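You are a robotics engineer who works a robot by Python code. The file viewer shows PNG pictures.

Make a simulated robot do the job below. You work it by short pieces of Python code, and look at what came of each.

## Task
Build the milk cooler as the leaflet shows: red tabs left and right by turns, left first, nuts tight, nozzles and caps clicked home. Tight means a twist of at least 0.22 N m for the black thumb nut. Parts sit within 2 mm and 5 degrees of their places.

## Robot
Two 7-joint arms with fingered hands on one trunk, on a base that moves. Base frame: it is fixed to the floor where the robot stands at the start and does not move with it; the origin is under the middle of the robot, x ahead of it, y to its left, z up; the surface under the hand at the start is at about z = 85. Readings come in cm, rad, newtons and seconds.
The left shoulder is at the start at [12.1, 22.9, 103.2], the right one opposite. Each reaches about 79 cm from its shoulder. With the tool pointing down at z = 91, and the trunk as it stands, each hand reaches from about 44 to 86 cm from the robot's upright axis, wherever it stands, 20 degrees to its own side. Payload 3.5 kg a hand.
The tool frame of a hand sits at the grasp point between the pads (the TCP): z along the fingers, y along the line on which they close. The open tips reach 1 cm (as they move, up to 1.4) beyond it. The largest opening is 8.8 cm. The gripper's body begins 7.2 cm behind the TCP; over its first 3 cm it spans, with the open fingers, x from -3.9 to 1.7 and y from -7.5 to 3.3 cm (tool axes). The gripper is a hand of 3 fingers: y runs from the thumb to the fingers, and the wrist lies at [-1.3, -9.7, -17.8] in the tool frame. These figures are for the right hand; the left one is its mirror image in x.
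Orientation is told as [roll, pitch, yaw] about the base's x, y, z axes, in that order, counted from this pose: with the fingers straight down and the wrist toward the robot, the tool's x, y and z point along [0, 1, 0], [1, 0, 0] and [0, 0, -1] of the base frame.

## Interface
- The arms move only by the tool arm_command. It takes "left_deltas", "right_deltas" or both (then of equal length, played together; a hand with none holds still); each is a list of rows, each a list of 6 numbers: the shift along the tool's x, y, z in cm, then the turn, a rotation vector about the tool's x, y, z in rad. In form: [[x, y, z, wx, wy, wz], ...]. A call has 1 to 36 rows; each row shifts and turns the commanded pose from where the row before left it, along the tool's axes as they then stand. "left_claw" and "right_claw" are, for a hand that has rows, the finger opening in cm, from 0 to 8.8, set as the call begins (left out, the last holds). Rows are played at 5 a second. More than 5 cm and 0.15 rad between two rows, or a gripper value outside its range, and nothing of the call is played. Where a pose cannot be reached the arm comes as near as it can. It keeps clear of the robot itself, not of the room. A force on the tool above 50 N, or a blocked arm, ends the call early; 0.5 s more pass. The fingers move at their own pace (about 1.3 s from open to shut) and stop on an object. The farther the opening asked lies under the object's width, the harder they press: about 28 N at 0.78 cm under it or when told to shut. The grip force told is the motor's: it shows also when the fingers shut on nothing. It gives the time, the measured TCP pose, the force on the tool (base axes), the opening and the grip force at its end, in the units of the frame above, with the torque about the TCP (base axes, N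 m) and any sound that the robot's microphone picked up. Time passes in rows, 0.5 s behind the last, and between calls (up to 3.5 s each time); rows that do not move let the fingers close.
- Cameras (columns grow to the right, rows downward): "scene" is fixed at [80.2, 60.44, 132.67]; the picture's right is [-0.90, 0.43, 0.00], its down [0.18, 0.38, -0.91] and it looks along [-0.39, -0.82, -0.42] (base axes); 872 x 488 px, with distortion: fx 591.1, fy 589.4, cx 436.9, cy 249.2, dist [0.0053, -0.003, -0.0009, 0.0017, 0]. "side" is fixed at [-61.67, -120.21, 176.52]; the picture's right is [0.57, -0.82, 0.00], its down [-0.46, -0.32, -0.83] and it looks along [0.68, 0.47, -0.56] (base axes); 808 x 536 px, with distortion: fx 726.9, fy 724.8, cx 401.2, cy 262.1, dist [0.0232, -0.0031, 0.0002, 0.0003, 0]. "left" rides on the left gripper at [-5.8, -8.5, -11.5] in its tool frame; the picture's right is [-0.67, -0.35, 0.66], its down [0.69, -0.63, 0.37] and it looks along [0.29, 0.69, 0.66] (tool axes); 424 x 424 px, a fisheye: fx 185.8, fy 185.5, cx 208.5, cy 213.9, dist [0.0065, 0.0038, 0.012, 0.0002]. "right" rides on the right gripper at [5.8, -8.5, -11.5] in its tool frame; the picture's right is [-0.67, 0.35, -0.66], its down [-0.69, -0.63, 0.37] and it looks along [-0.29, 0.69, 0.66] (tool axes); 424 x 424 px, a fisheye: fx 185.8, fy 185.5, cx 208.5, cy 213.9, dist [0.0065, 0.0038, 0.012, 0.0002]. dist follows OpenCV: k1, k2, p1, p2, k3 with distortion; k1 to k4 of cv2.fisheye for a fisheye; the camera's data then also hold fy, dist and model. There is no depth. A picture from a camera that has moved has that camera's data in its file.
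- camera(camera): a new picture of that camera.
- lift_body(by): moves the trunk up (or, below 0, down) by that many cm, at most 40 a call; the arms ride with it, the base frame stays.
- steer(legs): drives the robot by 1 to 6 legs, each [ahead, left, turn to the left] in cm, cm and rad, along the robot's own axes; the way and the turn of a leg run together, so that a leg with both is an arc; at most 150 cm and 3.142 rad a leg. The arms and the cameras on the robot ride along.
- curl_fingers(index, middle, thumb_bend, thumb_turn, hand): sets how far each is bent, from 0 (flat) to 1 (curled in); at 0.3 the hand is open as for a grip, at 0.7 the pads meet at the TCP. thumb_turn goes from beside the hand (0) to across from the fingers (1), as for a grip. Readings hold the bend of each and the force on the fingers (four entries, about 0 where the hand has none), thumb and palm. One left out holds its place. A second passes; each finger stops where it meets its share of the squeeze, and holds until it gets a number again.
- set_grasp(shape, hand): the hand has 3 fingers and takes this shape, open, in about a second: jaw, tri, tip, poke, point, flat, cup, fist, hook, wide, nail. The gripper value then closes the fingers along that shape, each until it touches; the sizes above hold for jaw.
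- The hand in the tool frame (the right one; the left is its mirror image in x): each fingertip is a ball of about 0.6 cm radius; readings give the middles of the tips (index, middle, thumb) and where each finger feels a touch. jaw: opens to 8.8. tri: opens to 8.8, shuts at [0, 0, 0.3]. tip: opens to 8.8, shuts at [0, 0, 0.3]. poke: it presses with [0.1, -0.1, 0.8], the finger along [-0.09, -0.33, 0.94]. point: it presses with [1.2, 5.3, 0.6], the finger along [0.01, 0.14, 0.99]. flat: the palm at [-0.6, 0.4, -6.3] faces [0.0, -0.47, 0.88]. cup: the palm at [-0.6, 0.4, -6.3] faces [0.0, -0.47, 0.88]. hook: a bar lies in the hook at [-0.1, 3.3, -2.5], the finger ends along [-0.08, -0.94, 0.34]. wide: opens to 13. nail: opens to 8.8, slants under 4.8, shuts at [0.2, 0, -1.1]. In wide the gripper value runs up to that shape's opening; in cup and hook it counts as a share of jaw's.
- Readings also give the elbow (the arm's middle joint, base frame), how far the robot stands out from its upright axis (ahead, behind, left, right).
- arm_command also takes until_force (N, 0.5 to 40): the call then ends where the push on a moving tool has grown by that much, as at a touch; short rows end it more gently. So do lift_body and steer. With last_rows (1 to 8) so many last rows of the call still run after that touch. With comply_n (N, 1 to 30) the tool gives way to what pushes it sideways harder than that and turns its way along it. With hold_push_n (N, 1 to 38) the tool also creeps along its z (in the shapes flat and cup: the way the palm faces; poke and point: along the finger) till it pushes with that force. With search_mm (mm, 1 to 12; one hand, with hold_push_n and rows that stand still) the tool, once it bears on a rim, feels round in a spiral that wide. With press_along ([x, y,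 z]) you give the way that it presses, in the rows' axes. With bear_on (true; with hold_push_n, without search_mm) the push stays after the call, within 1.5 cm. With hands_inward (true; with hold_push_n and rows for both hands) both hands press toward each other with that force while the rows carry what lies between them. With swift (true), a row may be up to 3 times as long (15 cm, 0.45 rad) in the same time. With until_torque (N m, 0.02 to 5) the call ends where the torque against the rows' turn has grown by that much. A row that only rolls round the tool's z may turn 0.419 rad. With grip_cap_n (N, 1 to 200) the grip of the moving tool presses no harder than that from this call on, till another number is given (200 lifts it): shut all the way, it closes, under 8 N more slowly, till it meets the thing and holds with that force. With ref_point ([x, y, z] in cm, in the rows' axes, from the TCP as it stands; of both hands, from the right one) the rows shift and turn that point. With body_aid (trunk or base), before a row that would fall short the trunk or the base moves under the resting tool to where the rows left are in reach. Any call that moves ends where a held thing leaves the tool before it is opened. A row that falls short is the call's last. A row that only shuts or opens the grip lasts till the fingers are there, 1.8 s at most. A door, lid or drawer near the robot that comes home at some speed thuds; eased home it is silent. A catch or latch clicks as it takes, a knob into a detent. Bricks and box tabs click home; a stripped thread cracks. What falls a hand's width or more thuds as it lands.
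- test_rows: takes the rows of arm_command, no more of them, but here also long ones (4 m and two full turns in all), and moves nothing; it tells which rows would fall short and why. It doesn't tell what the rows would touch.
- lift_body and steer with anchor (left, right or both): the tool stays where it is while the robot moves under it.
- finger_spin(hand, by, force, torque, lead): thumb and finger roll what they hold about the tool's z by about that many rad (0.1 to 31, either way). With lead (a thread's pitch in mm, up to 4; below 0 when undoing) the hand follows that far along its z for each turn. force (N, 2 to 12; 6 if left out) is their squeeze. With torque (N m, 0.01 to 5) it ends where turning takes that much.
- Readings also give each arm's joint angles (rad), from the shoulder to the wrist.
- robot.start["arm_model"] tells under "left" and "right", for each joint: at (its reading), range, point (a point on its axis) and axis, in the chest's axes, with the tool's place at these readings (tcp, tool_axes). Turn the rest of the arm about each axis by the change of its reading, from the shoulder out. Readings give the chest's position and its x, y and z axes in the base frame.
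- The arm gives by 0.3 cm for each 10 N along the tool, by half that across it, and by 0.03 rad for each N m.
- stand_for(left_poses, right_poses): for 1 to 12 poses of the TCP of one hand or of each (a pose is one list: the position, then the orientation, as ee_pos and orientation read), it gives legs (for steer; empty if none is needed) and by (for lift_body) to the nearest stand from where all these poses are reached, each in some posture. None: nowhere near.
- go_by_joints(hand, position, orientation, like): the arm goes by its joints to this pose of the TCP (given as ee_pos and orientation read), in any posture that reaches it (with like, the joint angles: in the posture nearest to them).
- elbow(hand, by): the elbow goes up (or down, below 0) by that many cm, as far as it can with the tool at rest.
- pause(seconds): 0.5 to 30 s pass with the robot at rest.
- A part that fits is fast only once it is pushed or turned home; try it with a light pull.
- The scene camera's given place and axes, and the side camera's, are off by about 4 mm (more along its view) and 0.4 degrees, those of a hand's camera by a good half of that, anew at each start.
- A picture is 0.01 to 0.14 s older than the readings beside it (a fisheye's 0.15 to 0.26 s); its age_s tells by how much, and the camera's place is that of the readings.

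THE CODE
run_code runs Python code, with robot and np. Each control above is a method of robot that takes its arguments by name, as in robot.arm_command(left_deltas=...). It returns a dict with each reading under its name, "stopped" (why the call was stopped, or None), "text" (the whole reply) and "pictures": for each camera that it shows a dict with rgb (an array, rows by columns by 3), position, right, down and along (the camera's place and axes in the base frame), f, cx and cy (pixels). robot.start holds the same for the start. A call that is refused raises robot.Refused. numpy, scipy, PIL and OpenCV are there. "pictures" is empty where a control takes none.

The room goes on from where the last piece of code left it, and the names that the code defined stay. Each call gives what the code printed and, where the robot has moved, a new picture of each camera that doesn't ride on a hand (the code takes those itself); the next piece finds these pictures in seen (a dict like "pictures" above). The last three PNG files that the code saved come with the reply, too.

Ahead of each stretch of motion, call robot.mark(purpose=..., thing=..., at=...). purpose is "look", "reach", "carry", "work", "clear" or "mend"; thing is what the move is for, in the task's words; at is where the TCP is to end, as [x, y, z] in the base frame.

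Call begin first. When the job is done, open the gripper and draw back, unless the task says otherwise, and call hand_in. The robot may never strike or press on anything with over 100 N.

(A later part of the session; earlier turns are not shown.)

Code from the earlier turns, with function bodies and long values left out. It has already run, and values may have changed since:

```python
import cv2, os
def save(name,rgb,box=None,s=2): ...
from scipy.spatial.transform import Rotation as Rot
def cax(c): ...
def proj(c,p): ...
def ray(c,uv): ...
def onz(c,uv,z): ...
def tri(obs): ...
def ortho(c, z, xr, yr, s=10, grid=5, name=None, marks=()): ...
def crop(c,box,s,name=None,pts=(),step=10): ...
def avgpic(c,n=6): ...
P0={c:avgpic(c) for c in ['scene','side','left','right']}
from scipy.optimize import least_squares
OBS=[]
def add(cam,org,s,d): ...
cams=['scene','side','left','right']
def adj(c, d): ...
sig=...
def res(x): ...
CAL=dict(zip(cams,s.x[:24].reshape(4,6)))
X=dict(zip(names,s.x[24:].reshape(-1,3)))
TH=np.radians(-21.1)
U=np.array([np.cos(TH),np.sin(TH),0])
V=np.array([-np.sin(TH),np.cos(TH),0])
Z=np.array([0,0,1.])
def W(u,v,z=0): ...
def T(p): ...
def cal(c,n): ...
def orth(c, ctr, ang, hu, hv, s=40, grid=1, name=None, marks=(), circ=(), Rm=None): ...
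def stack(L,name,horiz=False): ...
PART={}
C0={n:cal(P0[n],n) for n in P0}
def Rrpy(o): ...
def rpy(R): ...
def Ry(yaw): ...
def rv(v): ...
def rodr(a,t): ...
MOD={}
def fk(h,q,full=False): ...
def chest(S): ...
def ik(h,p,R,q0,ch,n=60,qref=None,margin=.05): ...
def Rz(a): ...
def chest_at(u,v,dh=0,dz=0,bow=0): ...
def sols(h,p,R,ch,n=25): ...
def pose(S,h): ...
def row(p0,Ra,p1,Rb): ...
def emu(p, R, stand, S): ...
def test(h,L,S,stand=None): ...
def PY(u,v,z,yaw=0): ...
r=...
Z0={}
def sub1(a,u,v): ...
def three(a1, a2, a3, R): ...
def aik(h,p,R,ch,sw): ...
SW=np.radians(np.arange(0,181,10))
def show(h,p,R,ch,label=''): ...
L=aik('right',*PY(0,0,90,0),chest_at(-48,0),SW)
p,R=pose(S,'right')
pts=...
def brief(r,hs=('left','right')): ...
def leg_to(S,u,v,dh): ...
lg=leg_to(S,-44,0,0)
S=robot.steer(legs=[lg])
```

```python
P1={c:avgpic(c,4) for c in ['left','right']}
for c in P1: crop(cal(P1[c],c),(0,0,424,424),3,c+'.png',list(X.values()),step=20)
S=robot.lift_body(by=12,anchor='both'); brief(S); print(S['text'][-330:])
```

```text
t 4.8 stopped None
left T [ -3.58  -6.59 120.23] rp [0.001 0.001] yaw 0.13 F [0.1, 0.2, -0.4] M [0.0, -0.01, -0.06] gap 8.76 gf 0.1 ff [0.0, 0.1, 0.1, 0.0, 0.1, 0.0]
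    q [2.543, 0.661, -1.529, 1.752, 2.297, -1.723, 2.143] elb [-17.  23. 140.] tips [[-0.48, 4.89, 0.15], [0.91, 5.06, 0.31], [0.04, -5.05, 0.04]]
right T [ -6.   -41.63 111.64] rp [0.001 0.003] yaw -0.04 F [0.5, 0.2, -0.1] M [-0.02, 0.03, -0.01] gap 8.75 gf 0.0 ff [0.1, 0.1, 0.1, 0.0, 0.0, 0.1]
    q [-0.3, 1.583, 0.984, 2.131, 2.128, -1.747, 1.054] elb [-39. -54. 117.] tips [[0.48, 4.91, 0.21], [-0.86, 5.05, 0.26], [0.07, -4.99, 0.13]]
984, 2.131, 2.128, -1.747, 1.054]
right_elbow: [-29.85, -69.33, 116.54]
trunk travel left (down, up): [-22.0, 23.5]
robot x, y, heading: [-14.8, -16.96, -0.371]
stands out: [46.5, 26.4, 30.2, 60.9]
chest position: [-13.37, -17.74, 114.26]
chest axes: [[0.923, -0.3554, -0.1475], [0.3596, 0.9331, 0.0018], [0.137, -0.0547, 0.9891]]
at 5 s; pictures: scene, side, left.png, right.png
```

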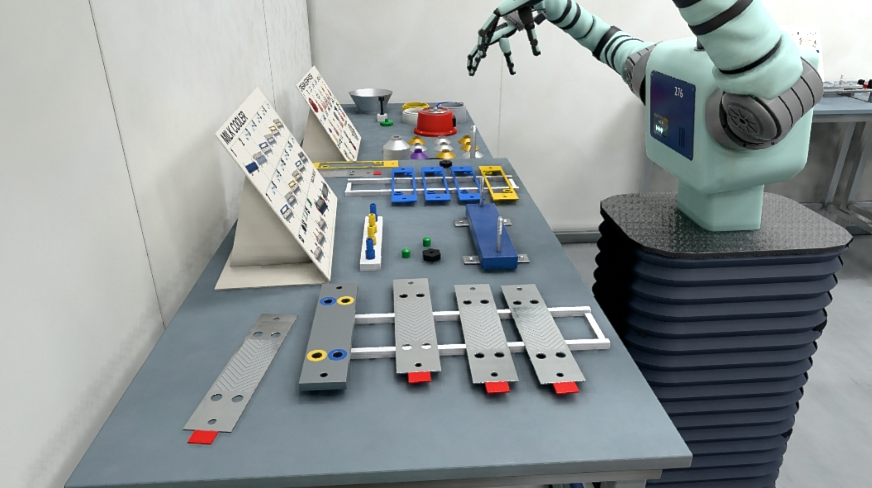

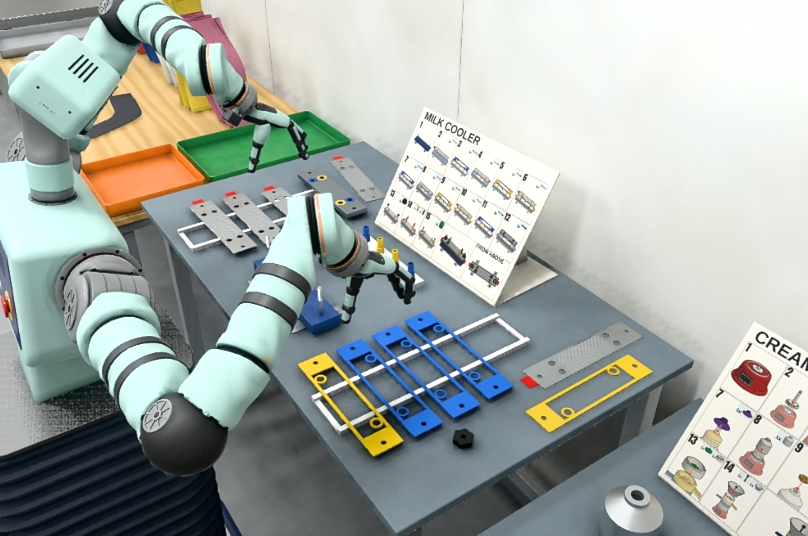

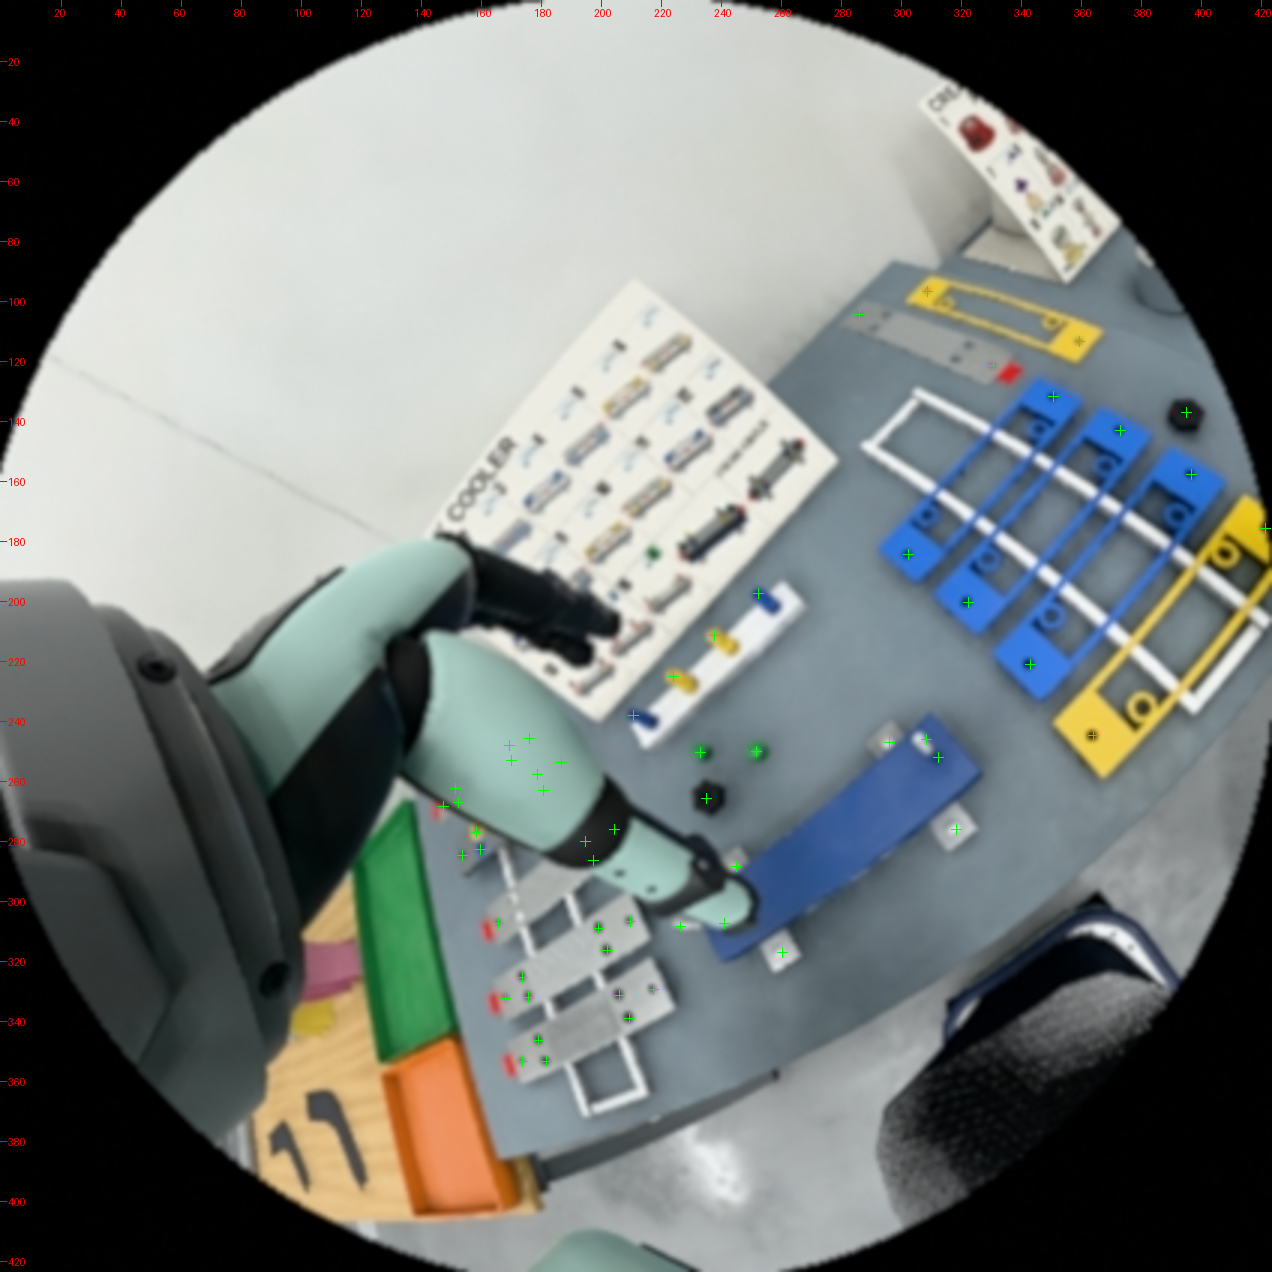

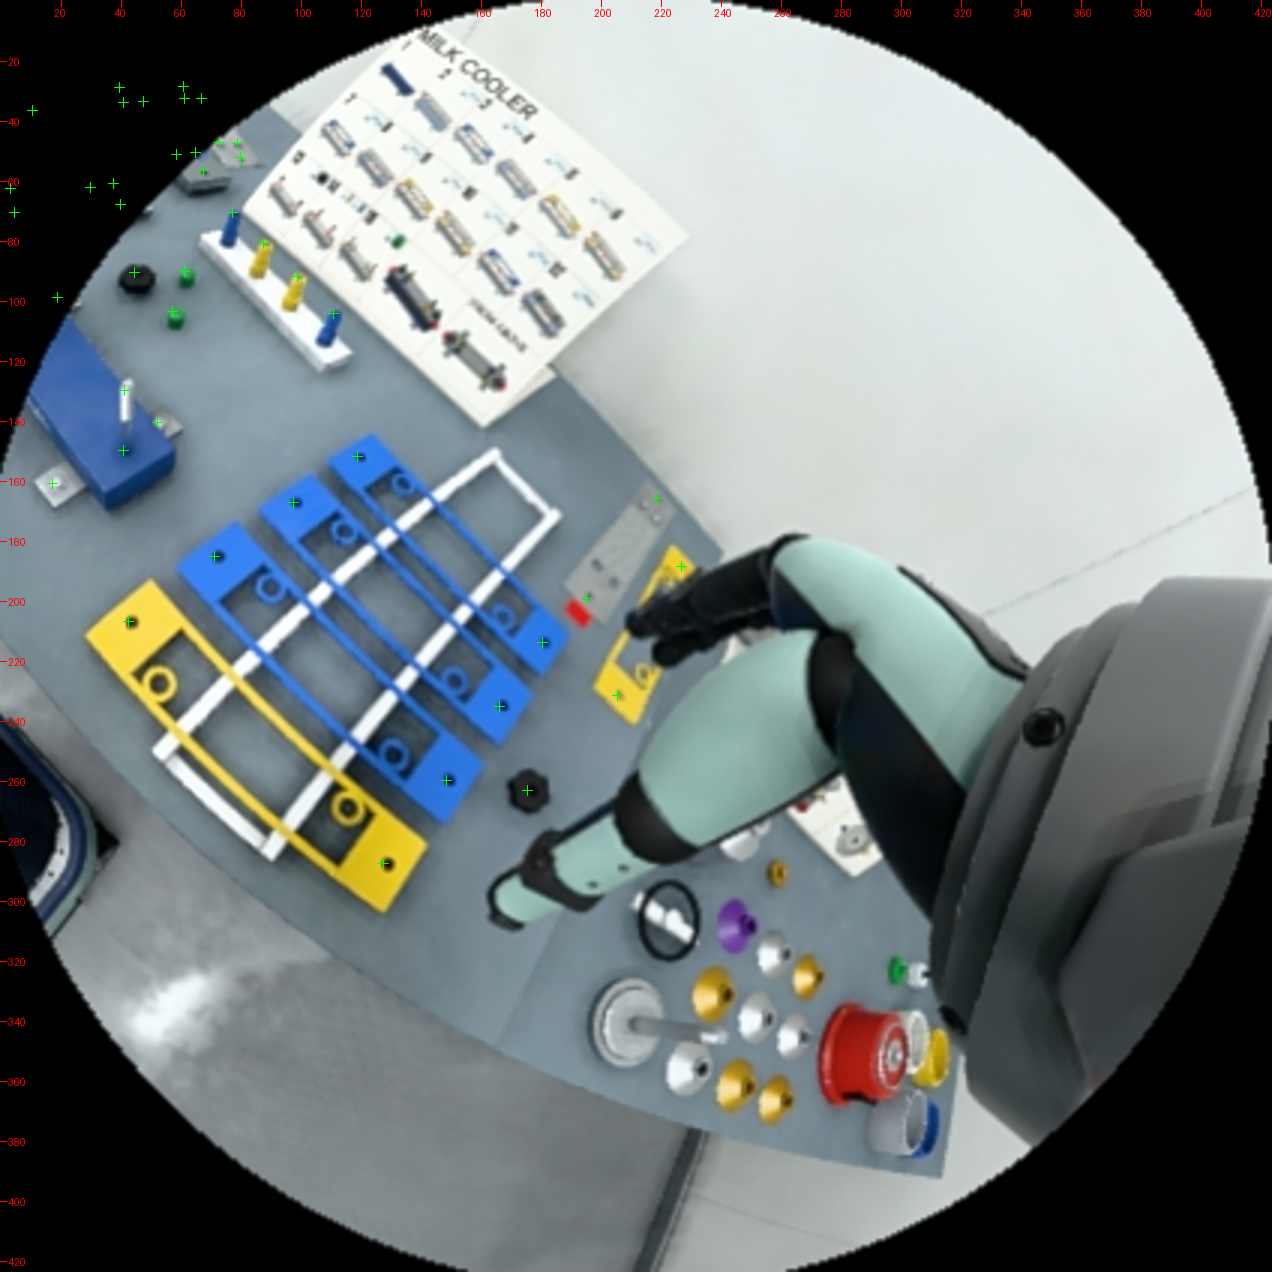

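```python
def patch(c,p,a,b,h,s=20):
    g=(np.arange(int(2*h*s))+.5)/s-h; A,B=np.meshgrid(g,g,indexing='ij')
    uv=proj(c,p+A[...,None]*a+B[...,None]*b).astype(np.float32)
    return cv2.remap(c['rgb'].astype(np.float32),uv[...,0],uv[...,1],cv2.INTER_CUBIC),A,B,uv
def blob(c,p,r,a=U,b=V,it=4,ring=(.25,.5)):
    p=np.array(p,float)
    for i in range(it):
        im,A,B,uv=patch(c,p,a,b,r+ring[1]+.05); D=np.hypot(A,B)
        if c['model']=='fisheye' and np.hypot(uv[...,0]-211.5,uv[...,1]-211.5).max()>210: return None
        m=(D>r+ring[0])&(D<r+ring[1]); Fm=np.c_[np.ones(m.sum()),A[m],B[m]]; co=np.linalg.lstsq(Fm,im[m],rcond=None)[0]
        bg=co[0]+A[...,None]*co[1]+B[...,None]*co[2]; d=np.linalg.norm(im-bg,axis=-1); sd=np.sqrt((d[m]**2).mean())
        pk=np.percentile(d[D<r],75); w=np.clip((d-.3*pk)/(.5*pk+1e-6),0,1)*(D<r+ring[0]+.08)
        if w.sum()<3: return None
        da,db=(w*A).sum()/w.sum(),(w*B).sum()/w.sum(); p=p+da*a+db*b
    return proj(c,p),pk,sd,np.sqrt(w.sum()/400/np.pi),p
VIEWS=[(n,P0[n]) for n in cams]+[(n,P1[n]) for n in P1]
OB=[]
for o in OBS:
    i=cams.index(o[0]); n=o[1]
    if n in('sRt','sLt','sLb','sRb','cap1','cap2') : continue
    if '_' in n:
        r=.46 if n[-2]=='_' else .68
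        q=blob(cal(P0[o[0]],o[0]),X[n],r)
        if q is not None and q[1]>4*q[2] and np.abs(q[0]-o[2]).max()<.8: OB.append((i,n,q[0],.15)); continue
    OB.append((i,n,o[2],.5))
def autoobs(i,nms,vis=None):
    n0,c=VIEWS[i]; c=cal(c,n0); out=[]
    for n in nms:
        r=.46 if n[-2]=='_' else .68
        q=blob(c,X[n],r)
        if q is not None and q[1]>5*q[2] and q[1]>60 and np.linalg.norm(q[4]-X[n])<.45 and abs(q[3]-r)<.2: out.append((i,n,q[0],.15))
    print(n0,[o[1] for o in out]); return out
HN=[n for n in X if '_' in n]
OB+=autoobs(4,HN)+autoobs(5,HN)
from scipy.sparse import lil_matrix
def BA(verbose=True):
    global CAL
    nm=[n for n in X if sum(o[1]==n for o in OB)>=2]; ob=[o for o in OB if o[1] in nm]; nv=len(VIEWS)
    byv=[[o for o in ob if o[0]==i] for i in range(nv)]
    idx=[[nm.index(o[1]) for o in b] for b in byv]; uv=[np.array([o[2] for o in b]) for b in byv]; sg=[np.array([o[3] for o in b])[:,None] for b in byv]
    prs=[(nm.index(p+'_L'),nm.index(p+'_R')) for p in PART if p+'_L' in nm and p+'_R' in nm]
    def res(x):
        D=x[:24].reshape(4,6); N=x[24:24+6*nv].reshape(nv,6); Xx=x[24+6*nv:-1].reshape(-1,3); r=[(D/np.array([sig[c] for c in cams])).ravel(),(N/np.array([.025,.025,.025,.001,.001,.001])).ravel()]
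        for i,(n,c) in enumerate(VIEWS):
            if len(idx[i]): r.append(((proj(adj(c,D[cams.index(n)]+N[i]),Xx[idx[i]])-uv[i])/sg[i]).ravel())
        r.append([(np.linalg.norm(Xx[a]-Xx[b])-x[-1])/.02 for a,b in prs]); r.append([(Xx[a][2]-Xx[b][2])/.02 for a,b in prs])
        return np.concatenate(r)
    s=least_squares(res,np.r_[np.concatenate([CAL[c] for c in cams]),np.zeros(6*nv),np.array([X[n] for n in nm]).ravel(),23.],loss='soft_l1',x_scale='jac',max_nfev=25)
    CAL=dict(zip(cams,s.x[:24].reshape(4,6))); X.update(dict(zip(nm,s.x[24+6*nv:-1].reshape(-1,3))))
    for p in PART:
        a,b=X[p+'_L'],X[p+'_R']; PART[p]=((a+b)/2,np.arctan2(-(a-b)[0],(a-b)[1]))
        if verbose: print(p,T(PART[p][0]),round(np.degrees(PART[p][1]-TH),2))
    cov=np.linalg.inv(s.jac.T@s.jac)
    print('rms',np.sqrt(np.mean(s.fun**2)),'L',s.x[-1]); 
    for k,c in enumerate(cams): print(c,CAL[c][:3],CAL[c][3:]*1000,'+-',np.sqrt(np.diag(cov))[6*k:6*k+3])
    return s
s=BA()
ch=chest(S)
for yaw in [-180,-135,-90,-45,0,45,90,135,180]: show('left',*PY(0,0,92,yaw),ch,'L cooler %d'%yaw)
for yaw in [-180,-135,-90,-45,0,45,90,135,180]: show('left',*PY(2,34,92,yaw),ch,'L rack %d'%yaw)
print(test('left',[PY(15.8,30.7,96),PY(15.8,30.7,86.5),PY(15.8,30.7,98),PY(0,0,98),PY(0,0,88),PY(0,0,98),PY(0,34,98,-90),PY(-2,34,96,-179),PY(-2,34,86.5,-179)],S)['text'])
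print(test('left',[PY(15.8,30.7,96),PY(15.8,30.7,86.5),PY(15.8,30.7,98),PY(0,0,98),PY(0,0,88),PY(0,0,98),PY(0,34,98,90),PY(6,34,96,179),PY(6,34,86.5,179)],S)['text'])
print(test('left',[PY(-2,34,96),PY(-2,34,86.5),PY(-2,34,98),PY(0,17,98,-90),PY(0,0,98,-179),PY(0,0,88,-179)],S)['text'])
print(test('left',[PY(-2,34,96),PY(-2,34,86.5),PY(-2,34,98),PY(0,17,98,90),PY(0,0,98,179),PY(0,0,88,179)],S)['text'])
```

```text
left ['A_Lf', 'A_Ln', 'A_R', 'A_Rf', 'A_Rn', 'B_Lf', 'B_Ln', 'B_R', 'B_Rf', 'B_Rn', 'G1_L', 'G1_R', 'G2_L', 'G2_R', 'G3_L', 'G3_R', 'Y1_L', 'Y2_L']
right ['G1_L', 'G1_R', 'G2_L', 'G2_R', 'G3_L', 'G3_R', 'Y1_L', 'Y1_R', 'Y2_L']
A [-2.188 33.987 86.58 ] 1.97
B [ 5.775 33.378 86.591] 0.07
C [15.569 30.685 86.57 ] 1.04
D [38.106 38.804 85.503] -8.52
E [ 36.979 -45.994  85.396] 90.1
T [27.249 33.426 87.586] 0.04
G1 [  0.724 -33.329  86.628] -0.01
G2 [  8.524 -33.516  86.617] 0.05
G3 [ 16.244 -33.285  86.62 ] 0.01
Y1 [ -6.953 -33.032  86.616] 0.03
Y2 [ 30.438 -53.861  85.455] 90.93
rms 0.5988102849467364 L 22.90363533367392
scene [ 0.133 -0.223  0.243] [-0.834 -6.582 -1.987] +- [0.229 0.21  0.259]
side [0.112 0.24  0.868] [-1.071 -1.565 -2.829] +- [0.251 0.227 0.338]
left [0.106 0.017 0.018] [-7.376  0.411 -0.163] +- [0.155 0.15  0.178]
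right [ 0.232  0.083 -0.094] [ 1.035 -3.08  -0.763] +- [0.175 0.148 0.182]
L cooler -180           | ..............0110. | .......13567764310.
L cooler -135           | ...24443321....11.. | ....2579999975421..
L cooler -90            | 13567777777641.10.. | 1..03466555675320..
L cooler -45            | 23555555555555421.. | 220....02345554200.
L cooler 0              | 1211234555555553210 | 1211.01...023453210
L cooler 45             | .........10...01221 | ..........025754321
L cooler 90             | ..........012110... | ..........035654310
L cooler 135            | ................00. | ..........13455320.
L cooler 180            | ..............0110. | .......13567764310.
L rack -180             | ................... | ..........246420...
L rack -135             | ...............0... | .......246787420...
L rack -90              | ...144433210...0... | ....257999996210...
L rack -45              | .2466666666642.1... | ...0246655454321...
L rack 0                | 3333333333333310... | 320....023333310...
L rack 45               | 20..01333333320.... | 20..0.2...01320....
L rack 90               | .........010....... | ...........2431....
L rack 135              | ..........012210... | ..........146420...
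L rack 180              | ................... | ..........246420...
left hand would fall short: row 8, 9 (row 8: joint 5 at its end (1 is at the shoulder); short by 1.9 cm and 1.082 rad; another posture of the arm reaches the last pose; with body_aid the robot looks for a place from which the rows are in reach)
left fingertips at the last pose, as now bent (base frame): [[31.8, 2.2, 86.5], [31.2, 0.9, 86.4], [40.9, -1.7, 86.6]]
left hand would fall short: row 7, 8, 9 (row 7: joint 3, 7 at its end (1 is at the shoulder); short by 3.0 cm and 0.14 rad; another posture of the arm reaches the last pose; with body_aid the robot looks for a place from which the rows are in reach)
left fingertips at the last pose, as now bent (base frame): [[39.3, -0.6, 86.5], [38.7, -1.8, 86.4], [48.3, -4.8, 86.6]]
left hand would fall short: row 5, 6 (row 5: joint 5 at its end (1 is at the shoulder); short by 3.5 cm and 0.332 rad; another posture of the arm reaches the last pose; with body_aid the robot looks for a place from which the rows are in reach)
left fingertips at the last pose, as now bent (base frame): [[21.4, -30.3, 88.0], [20.8, -31.5, 87.9], [30.5, -34.1, 88.1]]
left hand would fall short: row 5, 6 (row 5: joint 3, 7 at its end (1 is at the shoulder); short by 16.3 cm and 1.501 rad; another posture of the arm reaches the last pose; with body_aid the robot looks for a place from which the rows are in reach)
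left fingertips at the last pose, as now bent (base frame): [[21.5, -30.1, 88.0], [20.8, -31.4, 87.9], [30.4, -34.3, 88.1]]
at 5 s; pictures: scene, side
```

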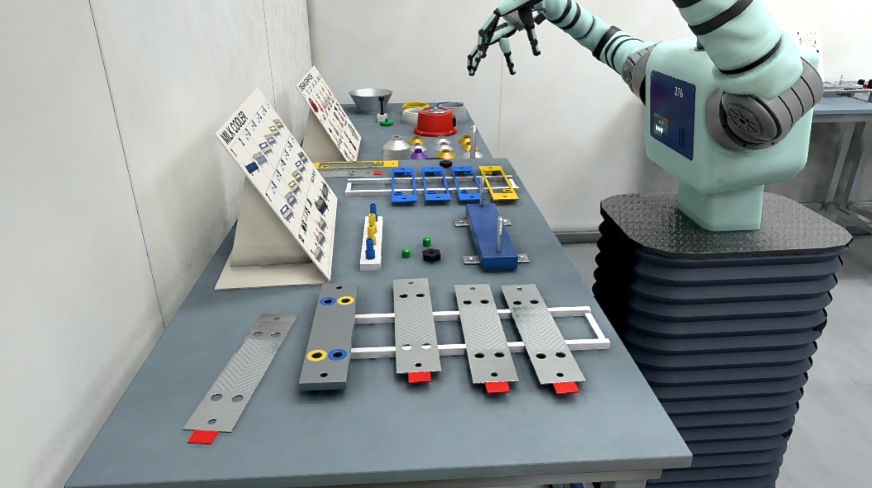

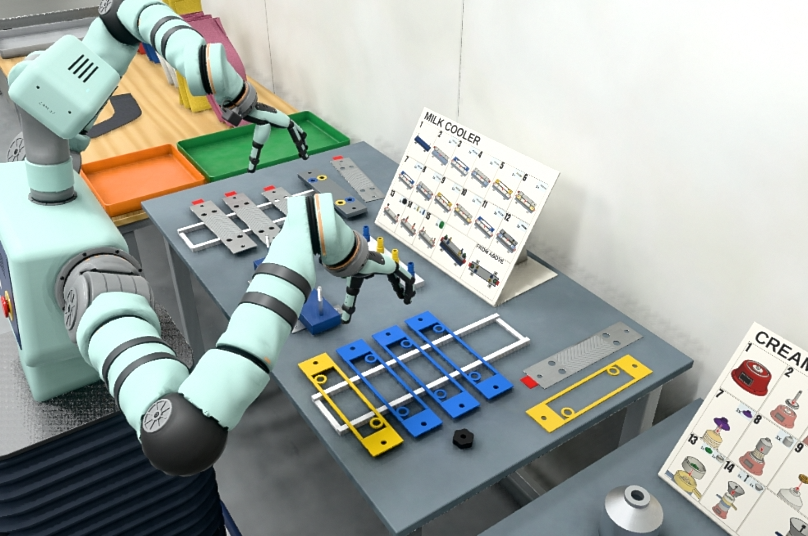

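```python
from scipy.spatial.transform import Slerp
def curve(L,blend=4.):
    # dense polyline through poses L with rounded corners; returns P(n,3), Rotation(n)
    Ps=np.array([l[0] for l in L]); Rs=Rot.from_matrix(np.array([l[1] for l in L])); n=len(L)
    ln=np.array([max(np.linalg.norm(Ps[i+1]-Ps[i]),30*(Rs[i].inv()*Rs[i+1]).magnitude(),1e-6) for i in range(n-1)])
    sl=Slerp(np.arange(n),Rs)
    def at(t): t=np.clip(t,0,n-1); return np.stack([np.interp(t,np.arange(n),Ps[:,k]) for k in range(3)],-1)
    P=[];tt=[]; t0=0
    for i in range(1,n):
        if i<n-1:
            bl=blend[i-1] if np.ndim(blend) else blend
            a=min(bl/ln[i-1],.5 if i>1 else .8); b=min(bl/ln[i],.5 if i<n-2 else .8)
            t=np.linspace(t0,i-a,40,endpoint=False); P+=list(at(t)); tt+=list(t)
            s=np.linspace(0,1,30,endpoint=False)[:,None]
            P+=list((1-s)**2*at(i-a)+2*s*(1-s)*Ps[i]+s**2*at(i+b)); tt+=list(((1-s)**2*(i-a)+2*s*(1-s)*i+s**2*(i+b))[:,0]); t0=i+b
        else:
            t=np.linspace(t0,i,40); P+=list(at(t)); tt+=list(t)
    return np.array(P),sl(np.clip(tt,0,n-1))
def plan(S,h,L,v=4.,w=.13,blend=4.,n=None,ease=2):
    P,R=curve([pose(S,h)]+list(L),blend)
    d=np.maximum(np.linalg.norm(np.diff(P,axis=0),axis=1)/v,(R[:-1].inv()*R[1:]).magnitude()/w)+1e-9; s=np.r_[0,np.cumsum(d)]
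    def prof(n): k=np.arange(n); return np.minimum(1,np.minimum(k+1,n-k)/(ease+1.)) if ease else np.ones(n)
    if n is None:
        n=1
        while prof(n).sum()<s[-1]: n+=1
    pr=prof(n); t=np.r_[0,np.cumsum(pr)]/pr.sum()*s[-1]; t=np.clip(t,0,s[-1])
    Pp=np.stack([np.interp(t,s,P[:,k]) for k in range(3)],-1); Rr=Slerp(s,R)(t).as_matrix()
    return [[float(x) for x in row(Pp[i],Rr[i],Pp[i+1],Rr[i+1])] for i in range(n)]
def mark(purpose,thing,at): robot.mark(purpose=purpose,thing=thing,at=[round(float(x),2) for x in at])
LOG=[]
def go(left=None,right=None,v=4.,w=.13,blend=4.,ease=2,tail=0,check=True,quiet=False,**kw):
    global S
    D={h:L for h,L in (('left',left),('right',right)) if L is not None}
    n=max(len(plan(S,h,L,v,w,blend,ease=ease)) for h,L in D.items())
    rows={h+'_deltas':plan(S,h,L,v,w,blend,n,ease)+[[0.]*6]*tail for h,L in D.items()}
    if check:
        t=robot.test_rows(**rows)['text']
        if 'would fall short: row' in t: print('NOT MOVED:',t); raise RuntimeError('short')
    S=robot.arm_command(**rows,**kw); LOG.append(S)
    if not quiet: print('rows',n); brief(S,list(D))
    return S
def gp(p,dv=0,du=0,z=None,flip=0):
    c,a=PART[p]; q=c+dv*np.array([-np.sin(a),np.cos(a),0])+du*np.array([np.cos(a),np.sin(a),0]); q=q.copy()
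    if z is not None: q[2]=z
    return q,Ry(a+flip)
mark('reach','first plate',gp('C',.5,z=92)[0])
go(left=[gp('C',.5,-2,z=99),gp('C',.5,z=92)],right=[gp('G1',0,z=96)],blend=8,left_claw=7.2,right_claw=6.7)
def snap(n,k=3):
    c=avgpic(n,k); return c
P2={c:snap(c) for c in ['left','right']}
for c in P2:
    p,R=pose(S,c); crop(cal(P2[c],c),(0,0,424,424),3,c+'.png',list(X.values())+[p+R@np.array(t) for t in S[c+'_fingertips']],step=20)
```

```text
rows 16
t 9.2 stopped None
left T [15.44 31.16 92.25] rp [-0.002  0.   ] yaw 0.76 F [1.2, -0.5, 0.5] M [-0.03, 0.01, 0.0] gap 7.15 gf 0.1 ff [0.1, 0.0, 0.0, 0.1, 0.0, 0.0]
    q [1.55, 1.34, -1.599, 1.716, 1.365, -0.908, 1.248] elb [-17.  47. 119.] tips [[-0.52, 4.23, 0.33], [0.91, 4.19, 0.36], [-0.03, -4.24, 0.26]]
right T [  0.67 -33.46  96.28] rp [0.001 0.003] yaw -0.04 F [1.0, 0.2, 0.2] M [0.01, -0.04, 0.0] gap 6.63 gf 0.0 ff [0.0, 0.0, 0.1, 0.0, 0.0, 0.0]
    q [-0.48, 2.189, 0.382, 2.208, 1.311, -0.723, 1.436] elb [-30. -49. 129.] tips [[0.5, 3.97, 0.28], [-0.88, 3.88, 0.37], [-0.06, -4.0, 0.37]]
{"left joints allow a turn about the tool's z of": [1.92, -2.094], "right joints allow a turn about the tool's z of": [1.396, -0.175]}
at 9 s; pictures: scene, side, left.png, right.png
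```

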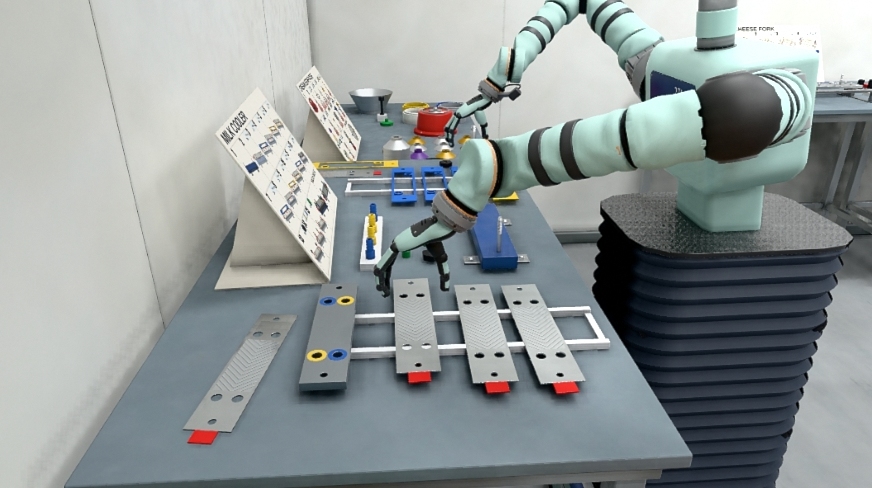

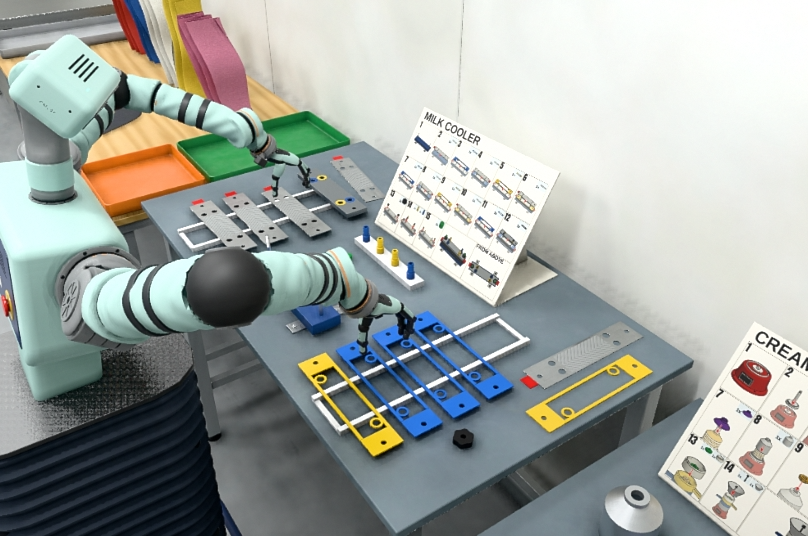

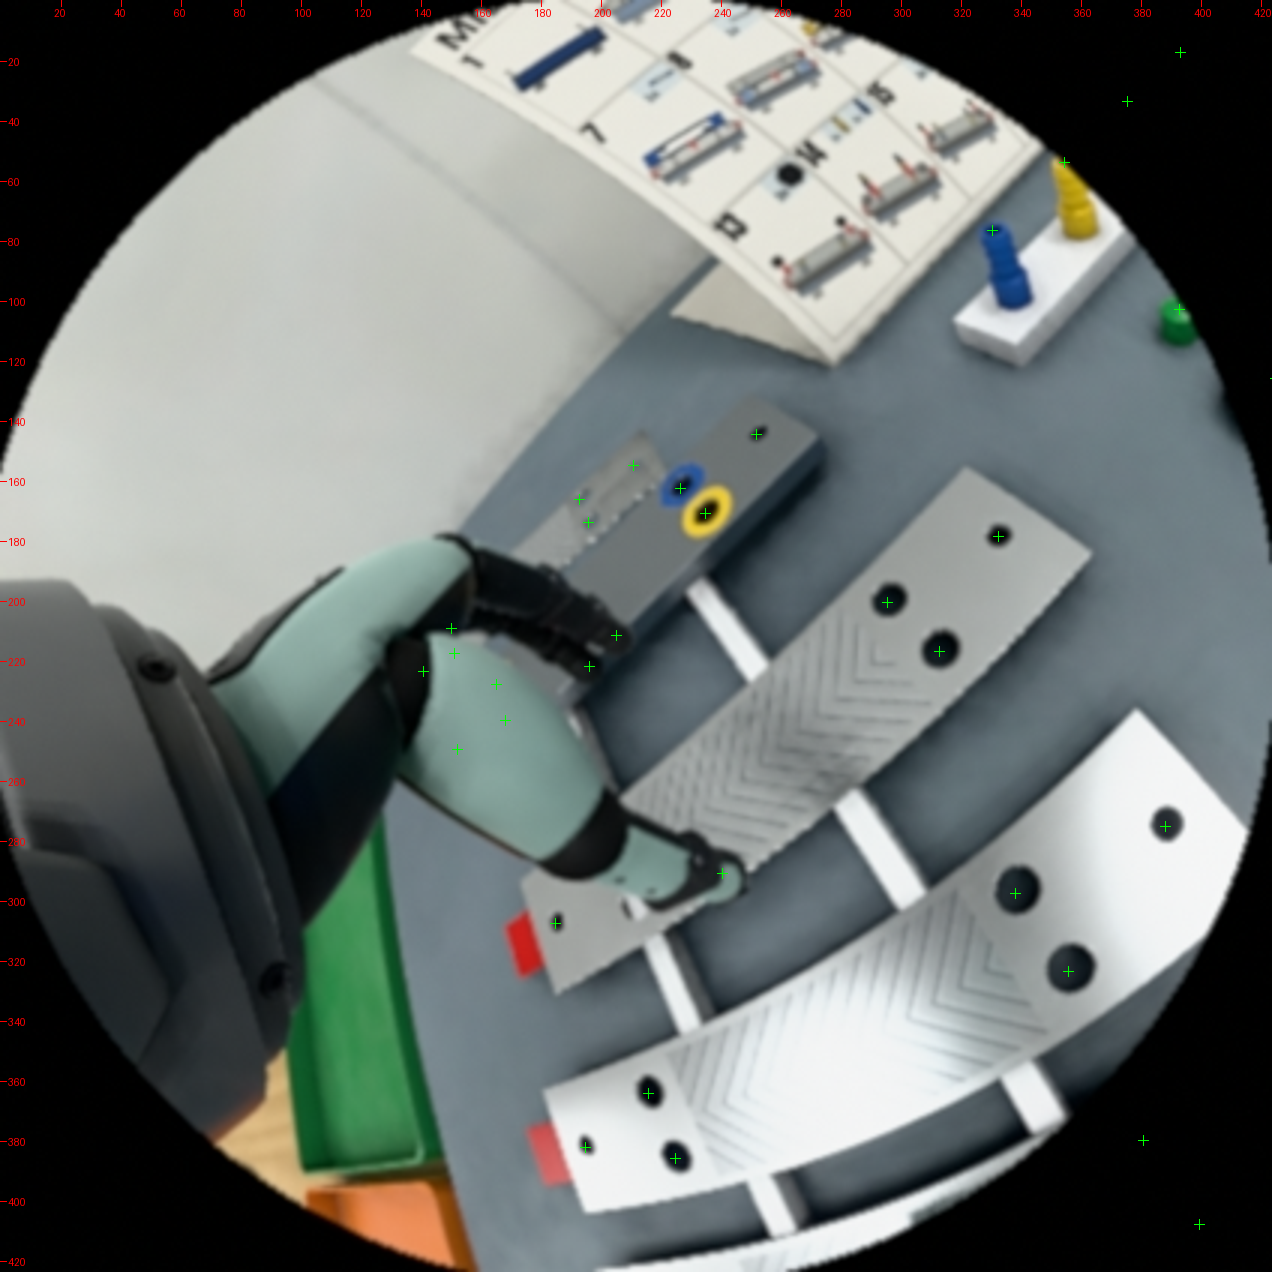

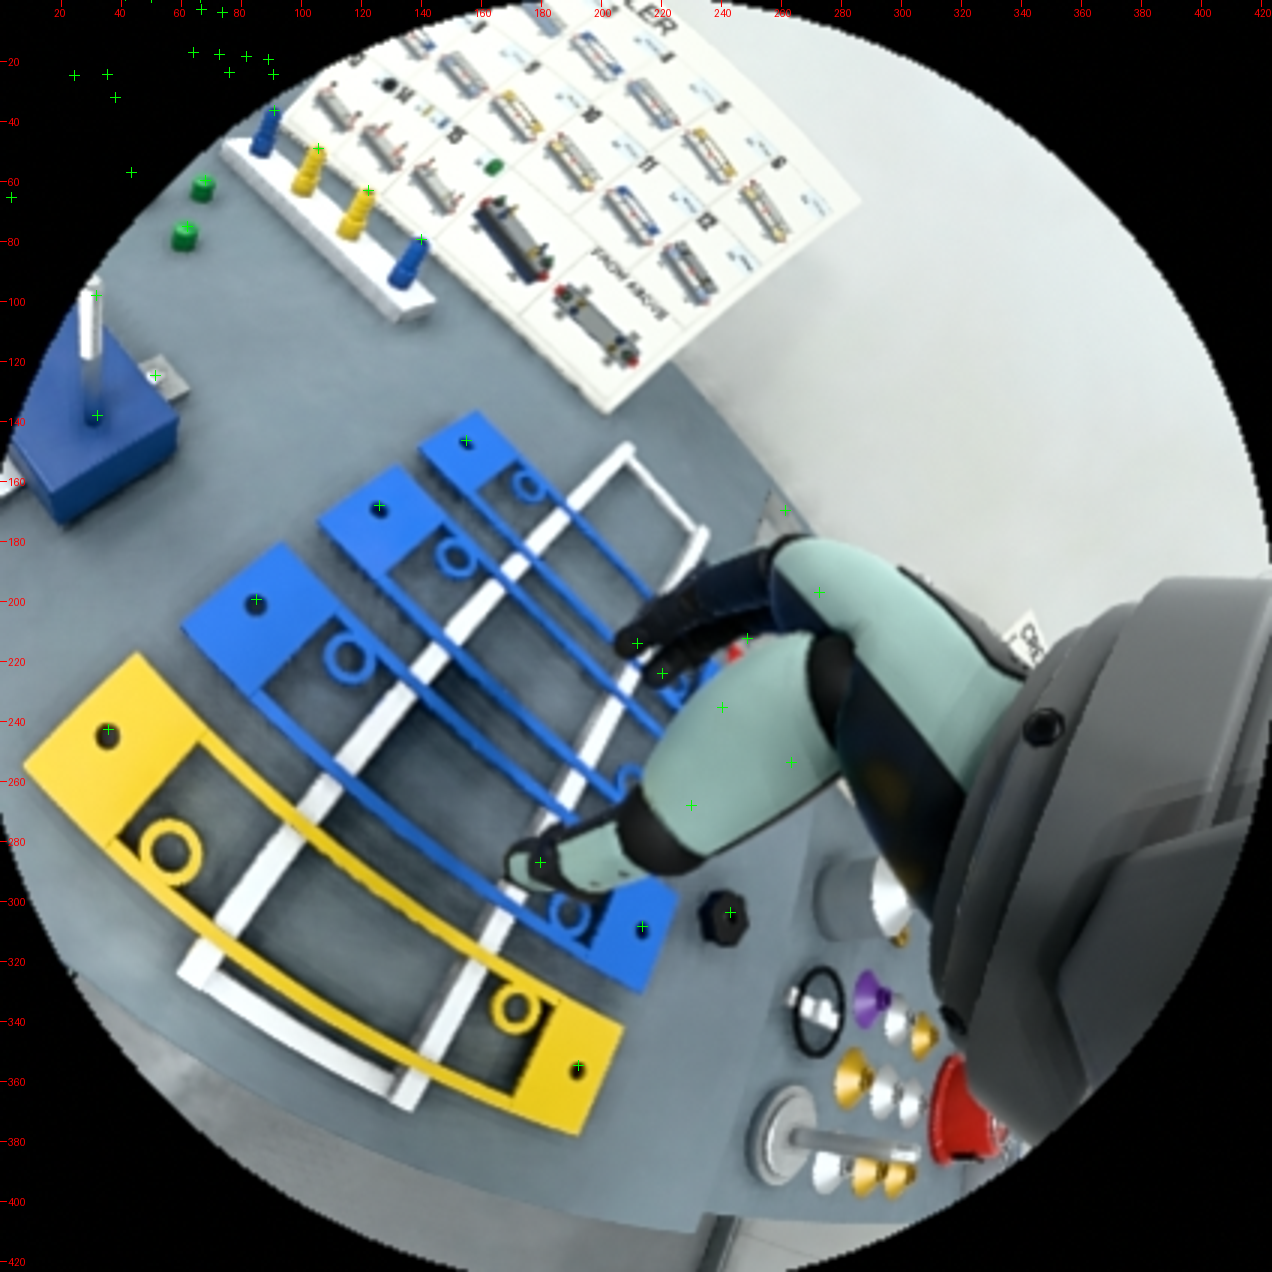

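```python
VIEWS+=[(n,P2[n]) for n in P2]
OB+=autoobs(6,HN)+autoobs(7,HN)
s=BA()
L=[]
for c in P2:
    p,R=pose(S,c); tips=[p+R@np.array(t) for t in S[c+'_fingertips']]; cc=cal(P2[c],c); pts=[]
    for t in tips:
        d=t-cc['position']; a=np.cross(d,Z); a/=np.linalg.norm(a); b=np.cross(d,a); b/=np.linalg.norm(b)
        pts+=[t+.6*(np.cos(k)*a+np.sin(k)*b) for k in np.arange(0,6.28,.785)]
    e=dict(cc); e['rgb']=(255*(cc['rgb']/255.)**.6).astype(np.uint8)
    L.append(crop(e,(170,195,260,310) if c=='left' else (155,195,245,310),8,None,pts))
stack(L,'c1.png',True)
S2=S
```

```text
left ['B_L', 'B_Lf', 'B_Ln', 'B_R', 'B_Rf', 'B_Rn', 'C_L', 'C_R', 'C_Rf', 'C_Rn', 'T_R', 'T_Rf', 'T_Rn']
right ['G1_L', 'G1_R', 'G2_L', 'G3_L', 'Y1_L', 'Y1_R']
A [-2.3   33.918 86.602] 1.89
B [ 5.668 33.308 86.598] -0.01
C [15.45 30.61 86.57] 0.95
D [37.991 38.682 85.491] -8.61
E [ 36.729 -46.084  85.421] 90.0
T [27.129 33.316 87.575] -0.07
G1 [  0.516 -33.37   86.663] -0.08
G2 [  8.31  -33.567  86.654] -0.04
G3 [ 16.026 -33.348  86.651] -0.08
Y1 [ -7.17  -33.064  86.66 ] -0.06
Y2 [ 30.179 -53.937  85.487] 90.83
rms 0.6685994132440393 L 22.88365170005343
scene [ 0.085 -0.245  0.341] [-0.551 -4.797 -2.232] +- [0.182 0.199 0.193]
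side [-0.159  0.232  0.786] [-1.635 -0.492 -1.772] +- [0.2   0.22  0.227]
left [ 0.126  0.114 -0.092] [-6.542  1.381  0.326] +- [0.15  0.139 0.165]
right [ 0.202  0.115 -0.201] [-0.72  -2.985 -0.879] +- [0.158 0.131 0.168]
at 9 s; pictures: c1.png
```

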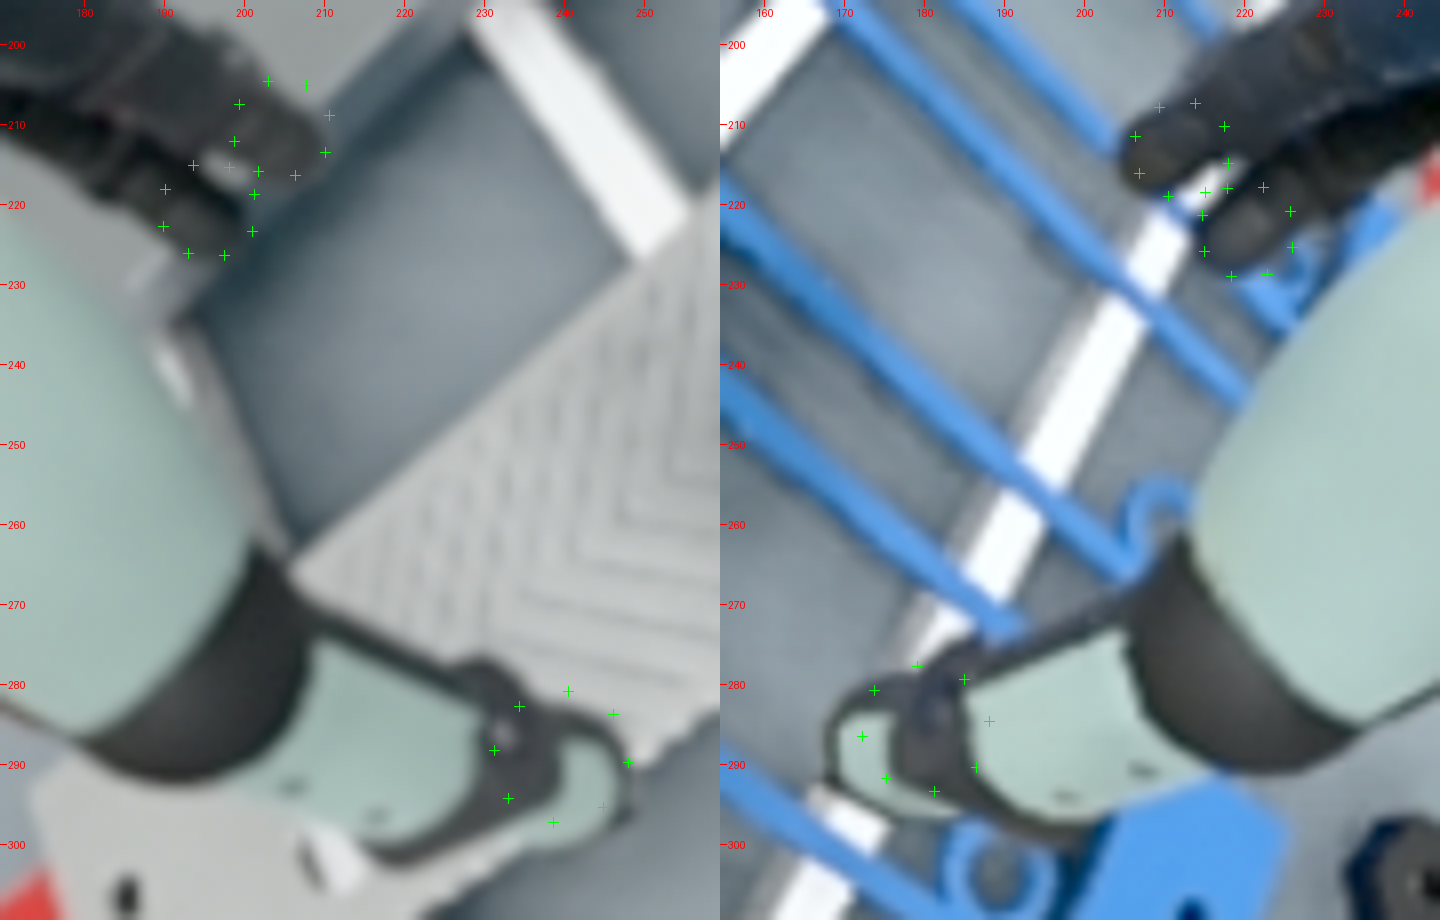

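```python
def hold(h,claw,n=1,**kw):
    global S
    S=robot.arm_command(**{h+'_deltas':[[0.]*6]*n,h+'_claw':claw},**kw); LOG.append(S); brief(S,[h]); return S
mark('reach','first plate',gp('C',.55,z=86.72)[0])
go(left=[gp('C',.55,z=86.72)],v=2.5,until_force=6)
hold('left',4.8,grip_cap_n=16)
c=snap('left'); crop(cal(c,'left'),(130,120,424,400),4,'c1.png',[X[n] for n in X if n.startswith('C_')],step=20)
crop(cal(seen['scene'] if False else snap('scene',1),'scene'),(350,240,480,400),6,'c2.png',[X[n] for n in X if n.startswith('C_')])
```

```text
rows 5
t 11.8 stopped None
left T [15.61 31.19 86.63] rp [-0.002  0.   ] yaw 0.76 F [0.1, -0.3, 0.1] M [-0.01, 0.0, -0.03] gap 7.15 gf 0.0 ff [0.1, 0.0, 0.0, 0.0, 0.0, 0.0]
    q [1.447, 1.271, -1.621, 1.663, 1.201, -0.813, 1.319] elb [-17.  47. 117.] tips [[-0.52, 4.23, 0.33], [0.91, 4.19, 0.36], [-0.03, -4.24, 0.26]]
{"left joints allow a turn about the tool's z of": [0.175, -2.094]}
t 12.7 stopped None
left T [15.57 31.2  86.64] rp [-0.002 -0.003] yaw 0.93 F [0.3, 1.1, 0.1] M [0.01, 0.03, 0.02] gap 5.47 gf 15.7 ff [8.6, 4.4, 0.0, 0.0, 13.5, 0.0]
    q [1.447, 1.271, -1.621, 1.663, 1.201, -0.813, 1.319] elb [-17.  47. 117.] tips [[-0.56, 3.33, 0.45], [0.92, 3.37, 0.23], [0.03, -3.21, 0.33]]
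{'left_mean force': [-0.04, 0.37, 0.05], 'left_touch': [[-0.5, 2.98, 0.42], [0.93, 3.0, 0.31], [-0.03, -2.78, 0.37]], 'right_mean force': [0.28, 0.02, 0.14], "left joints allow a turn about the tool's z of": [0.175, -2.094]}
at 13 s; pictures: scene, side, c1.png, c2.png
```

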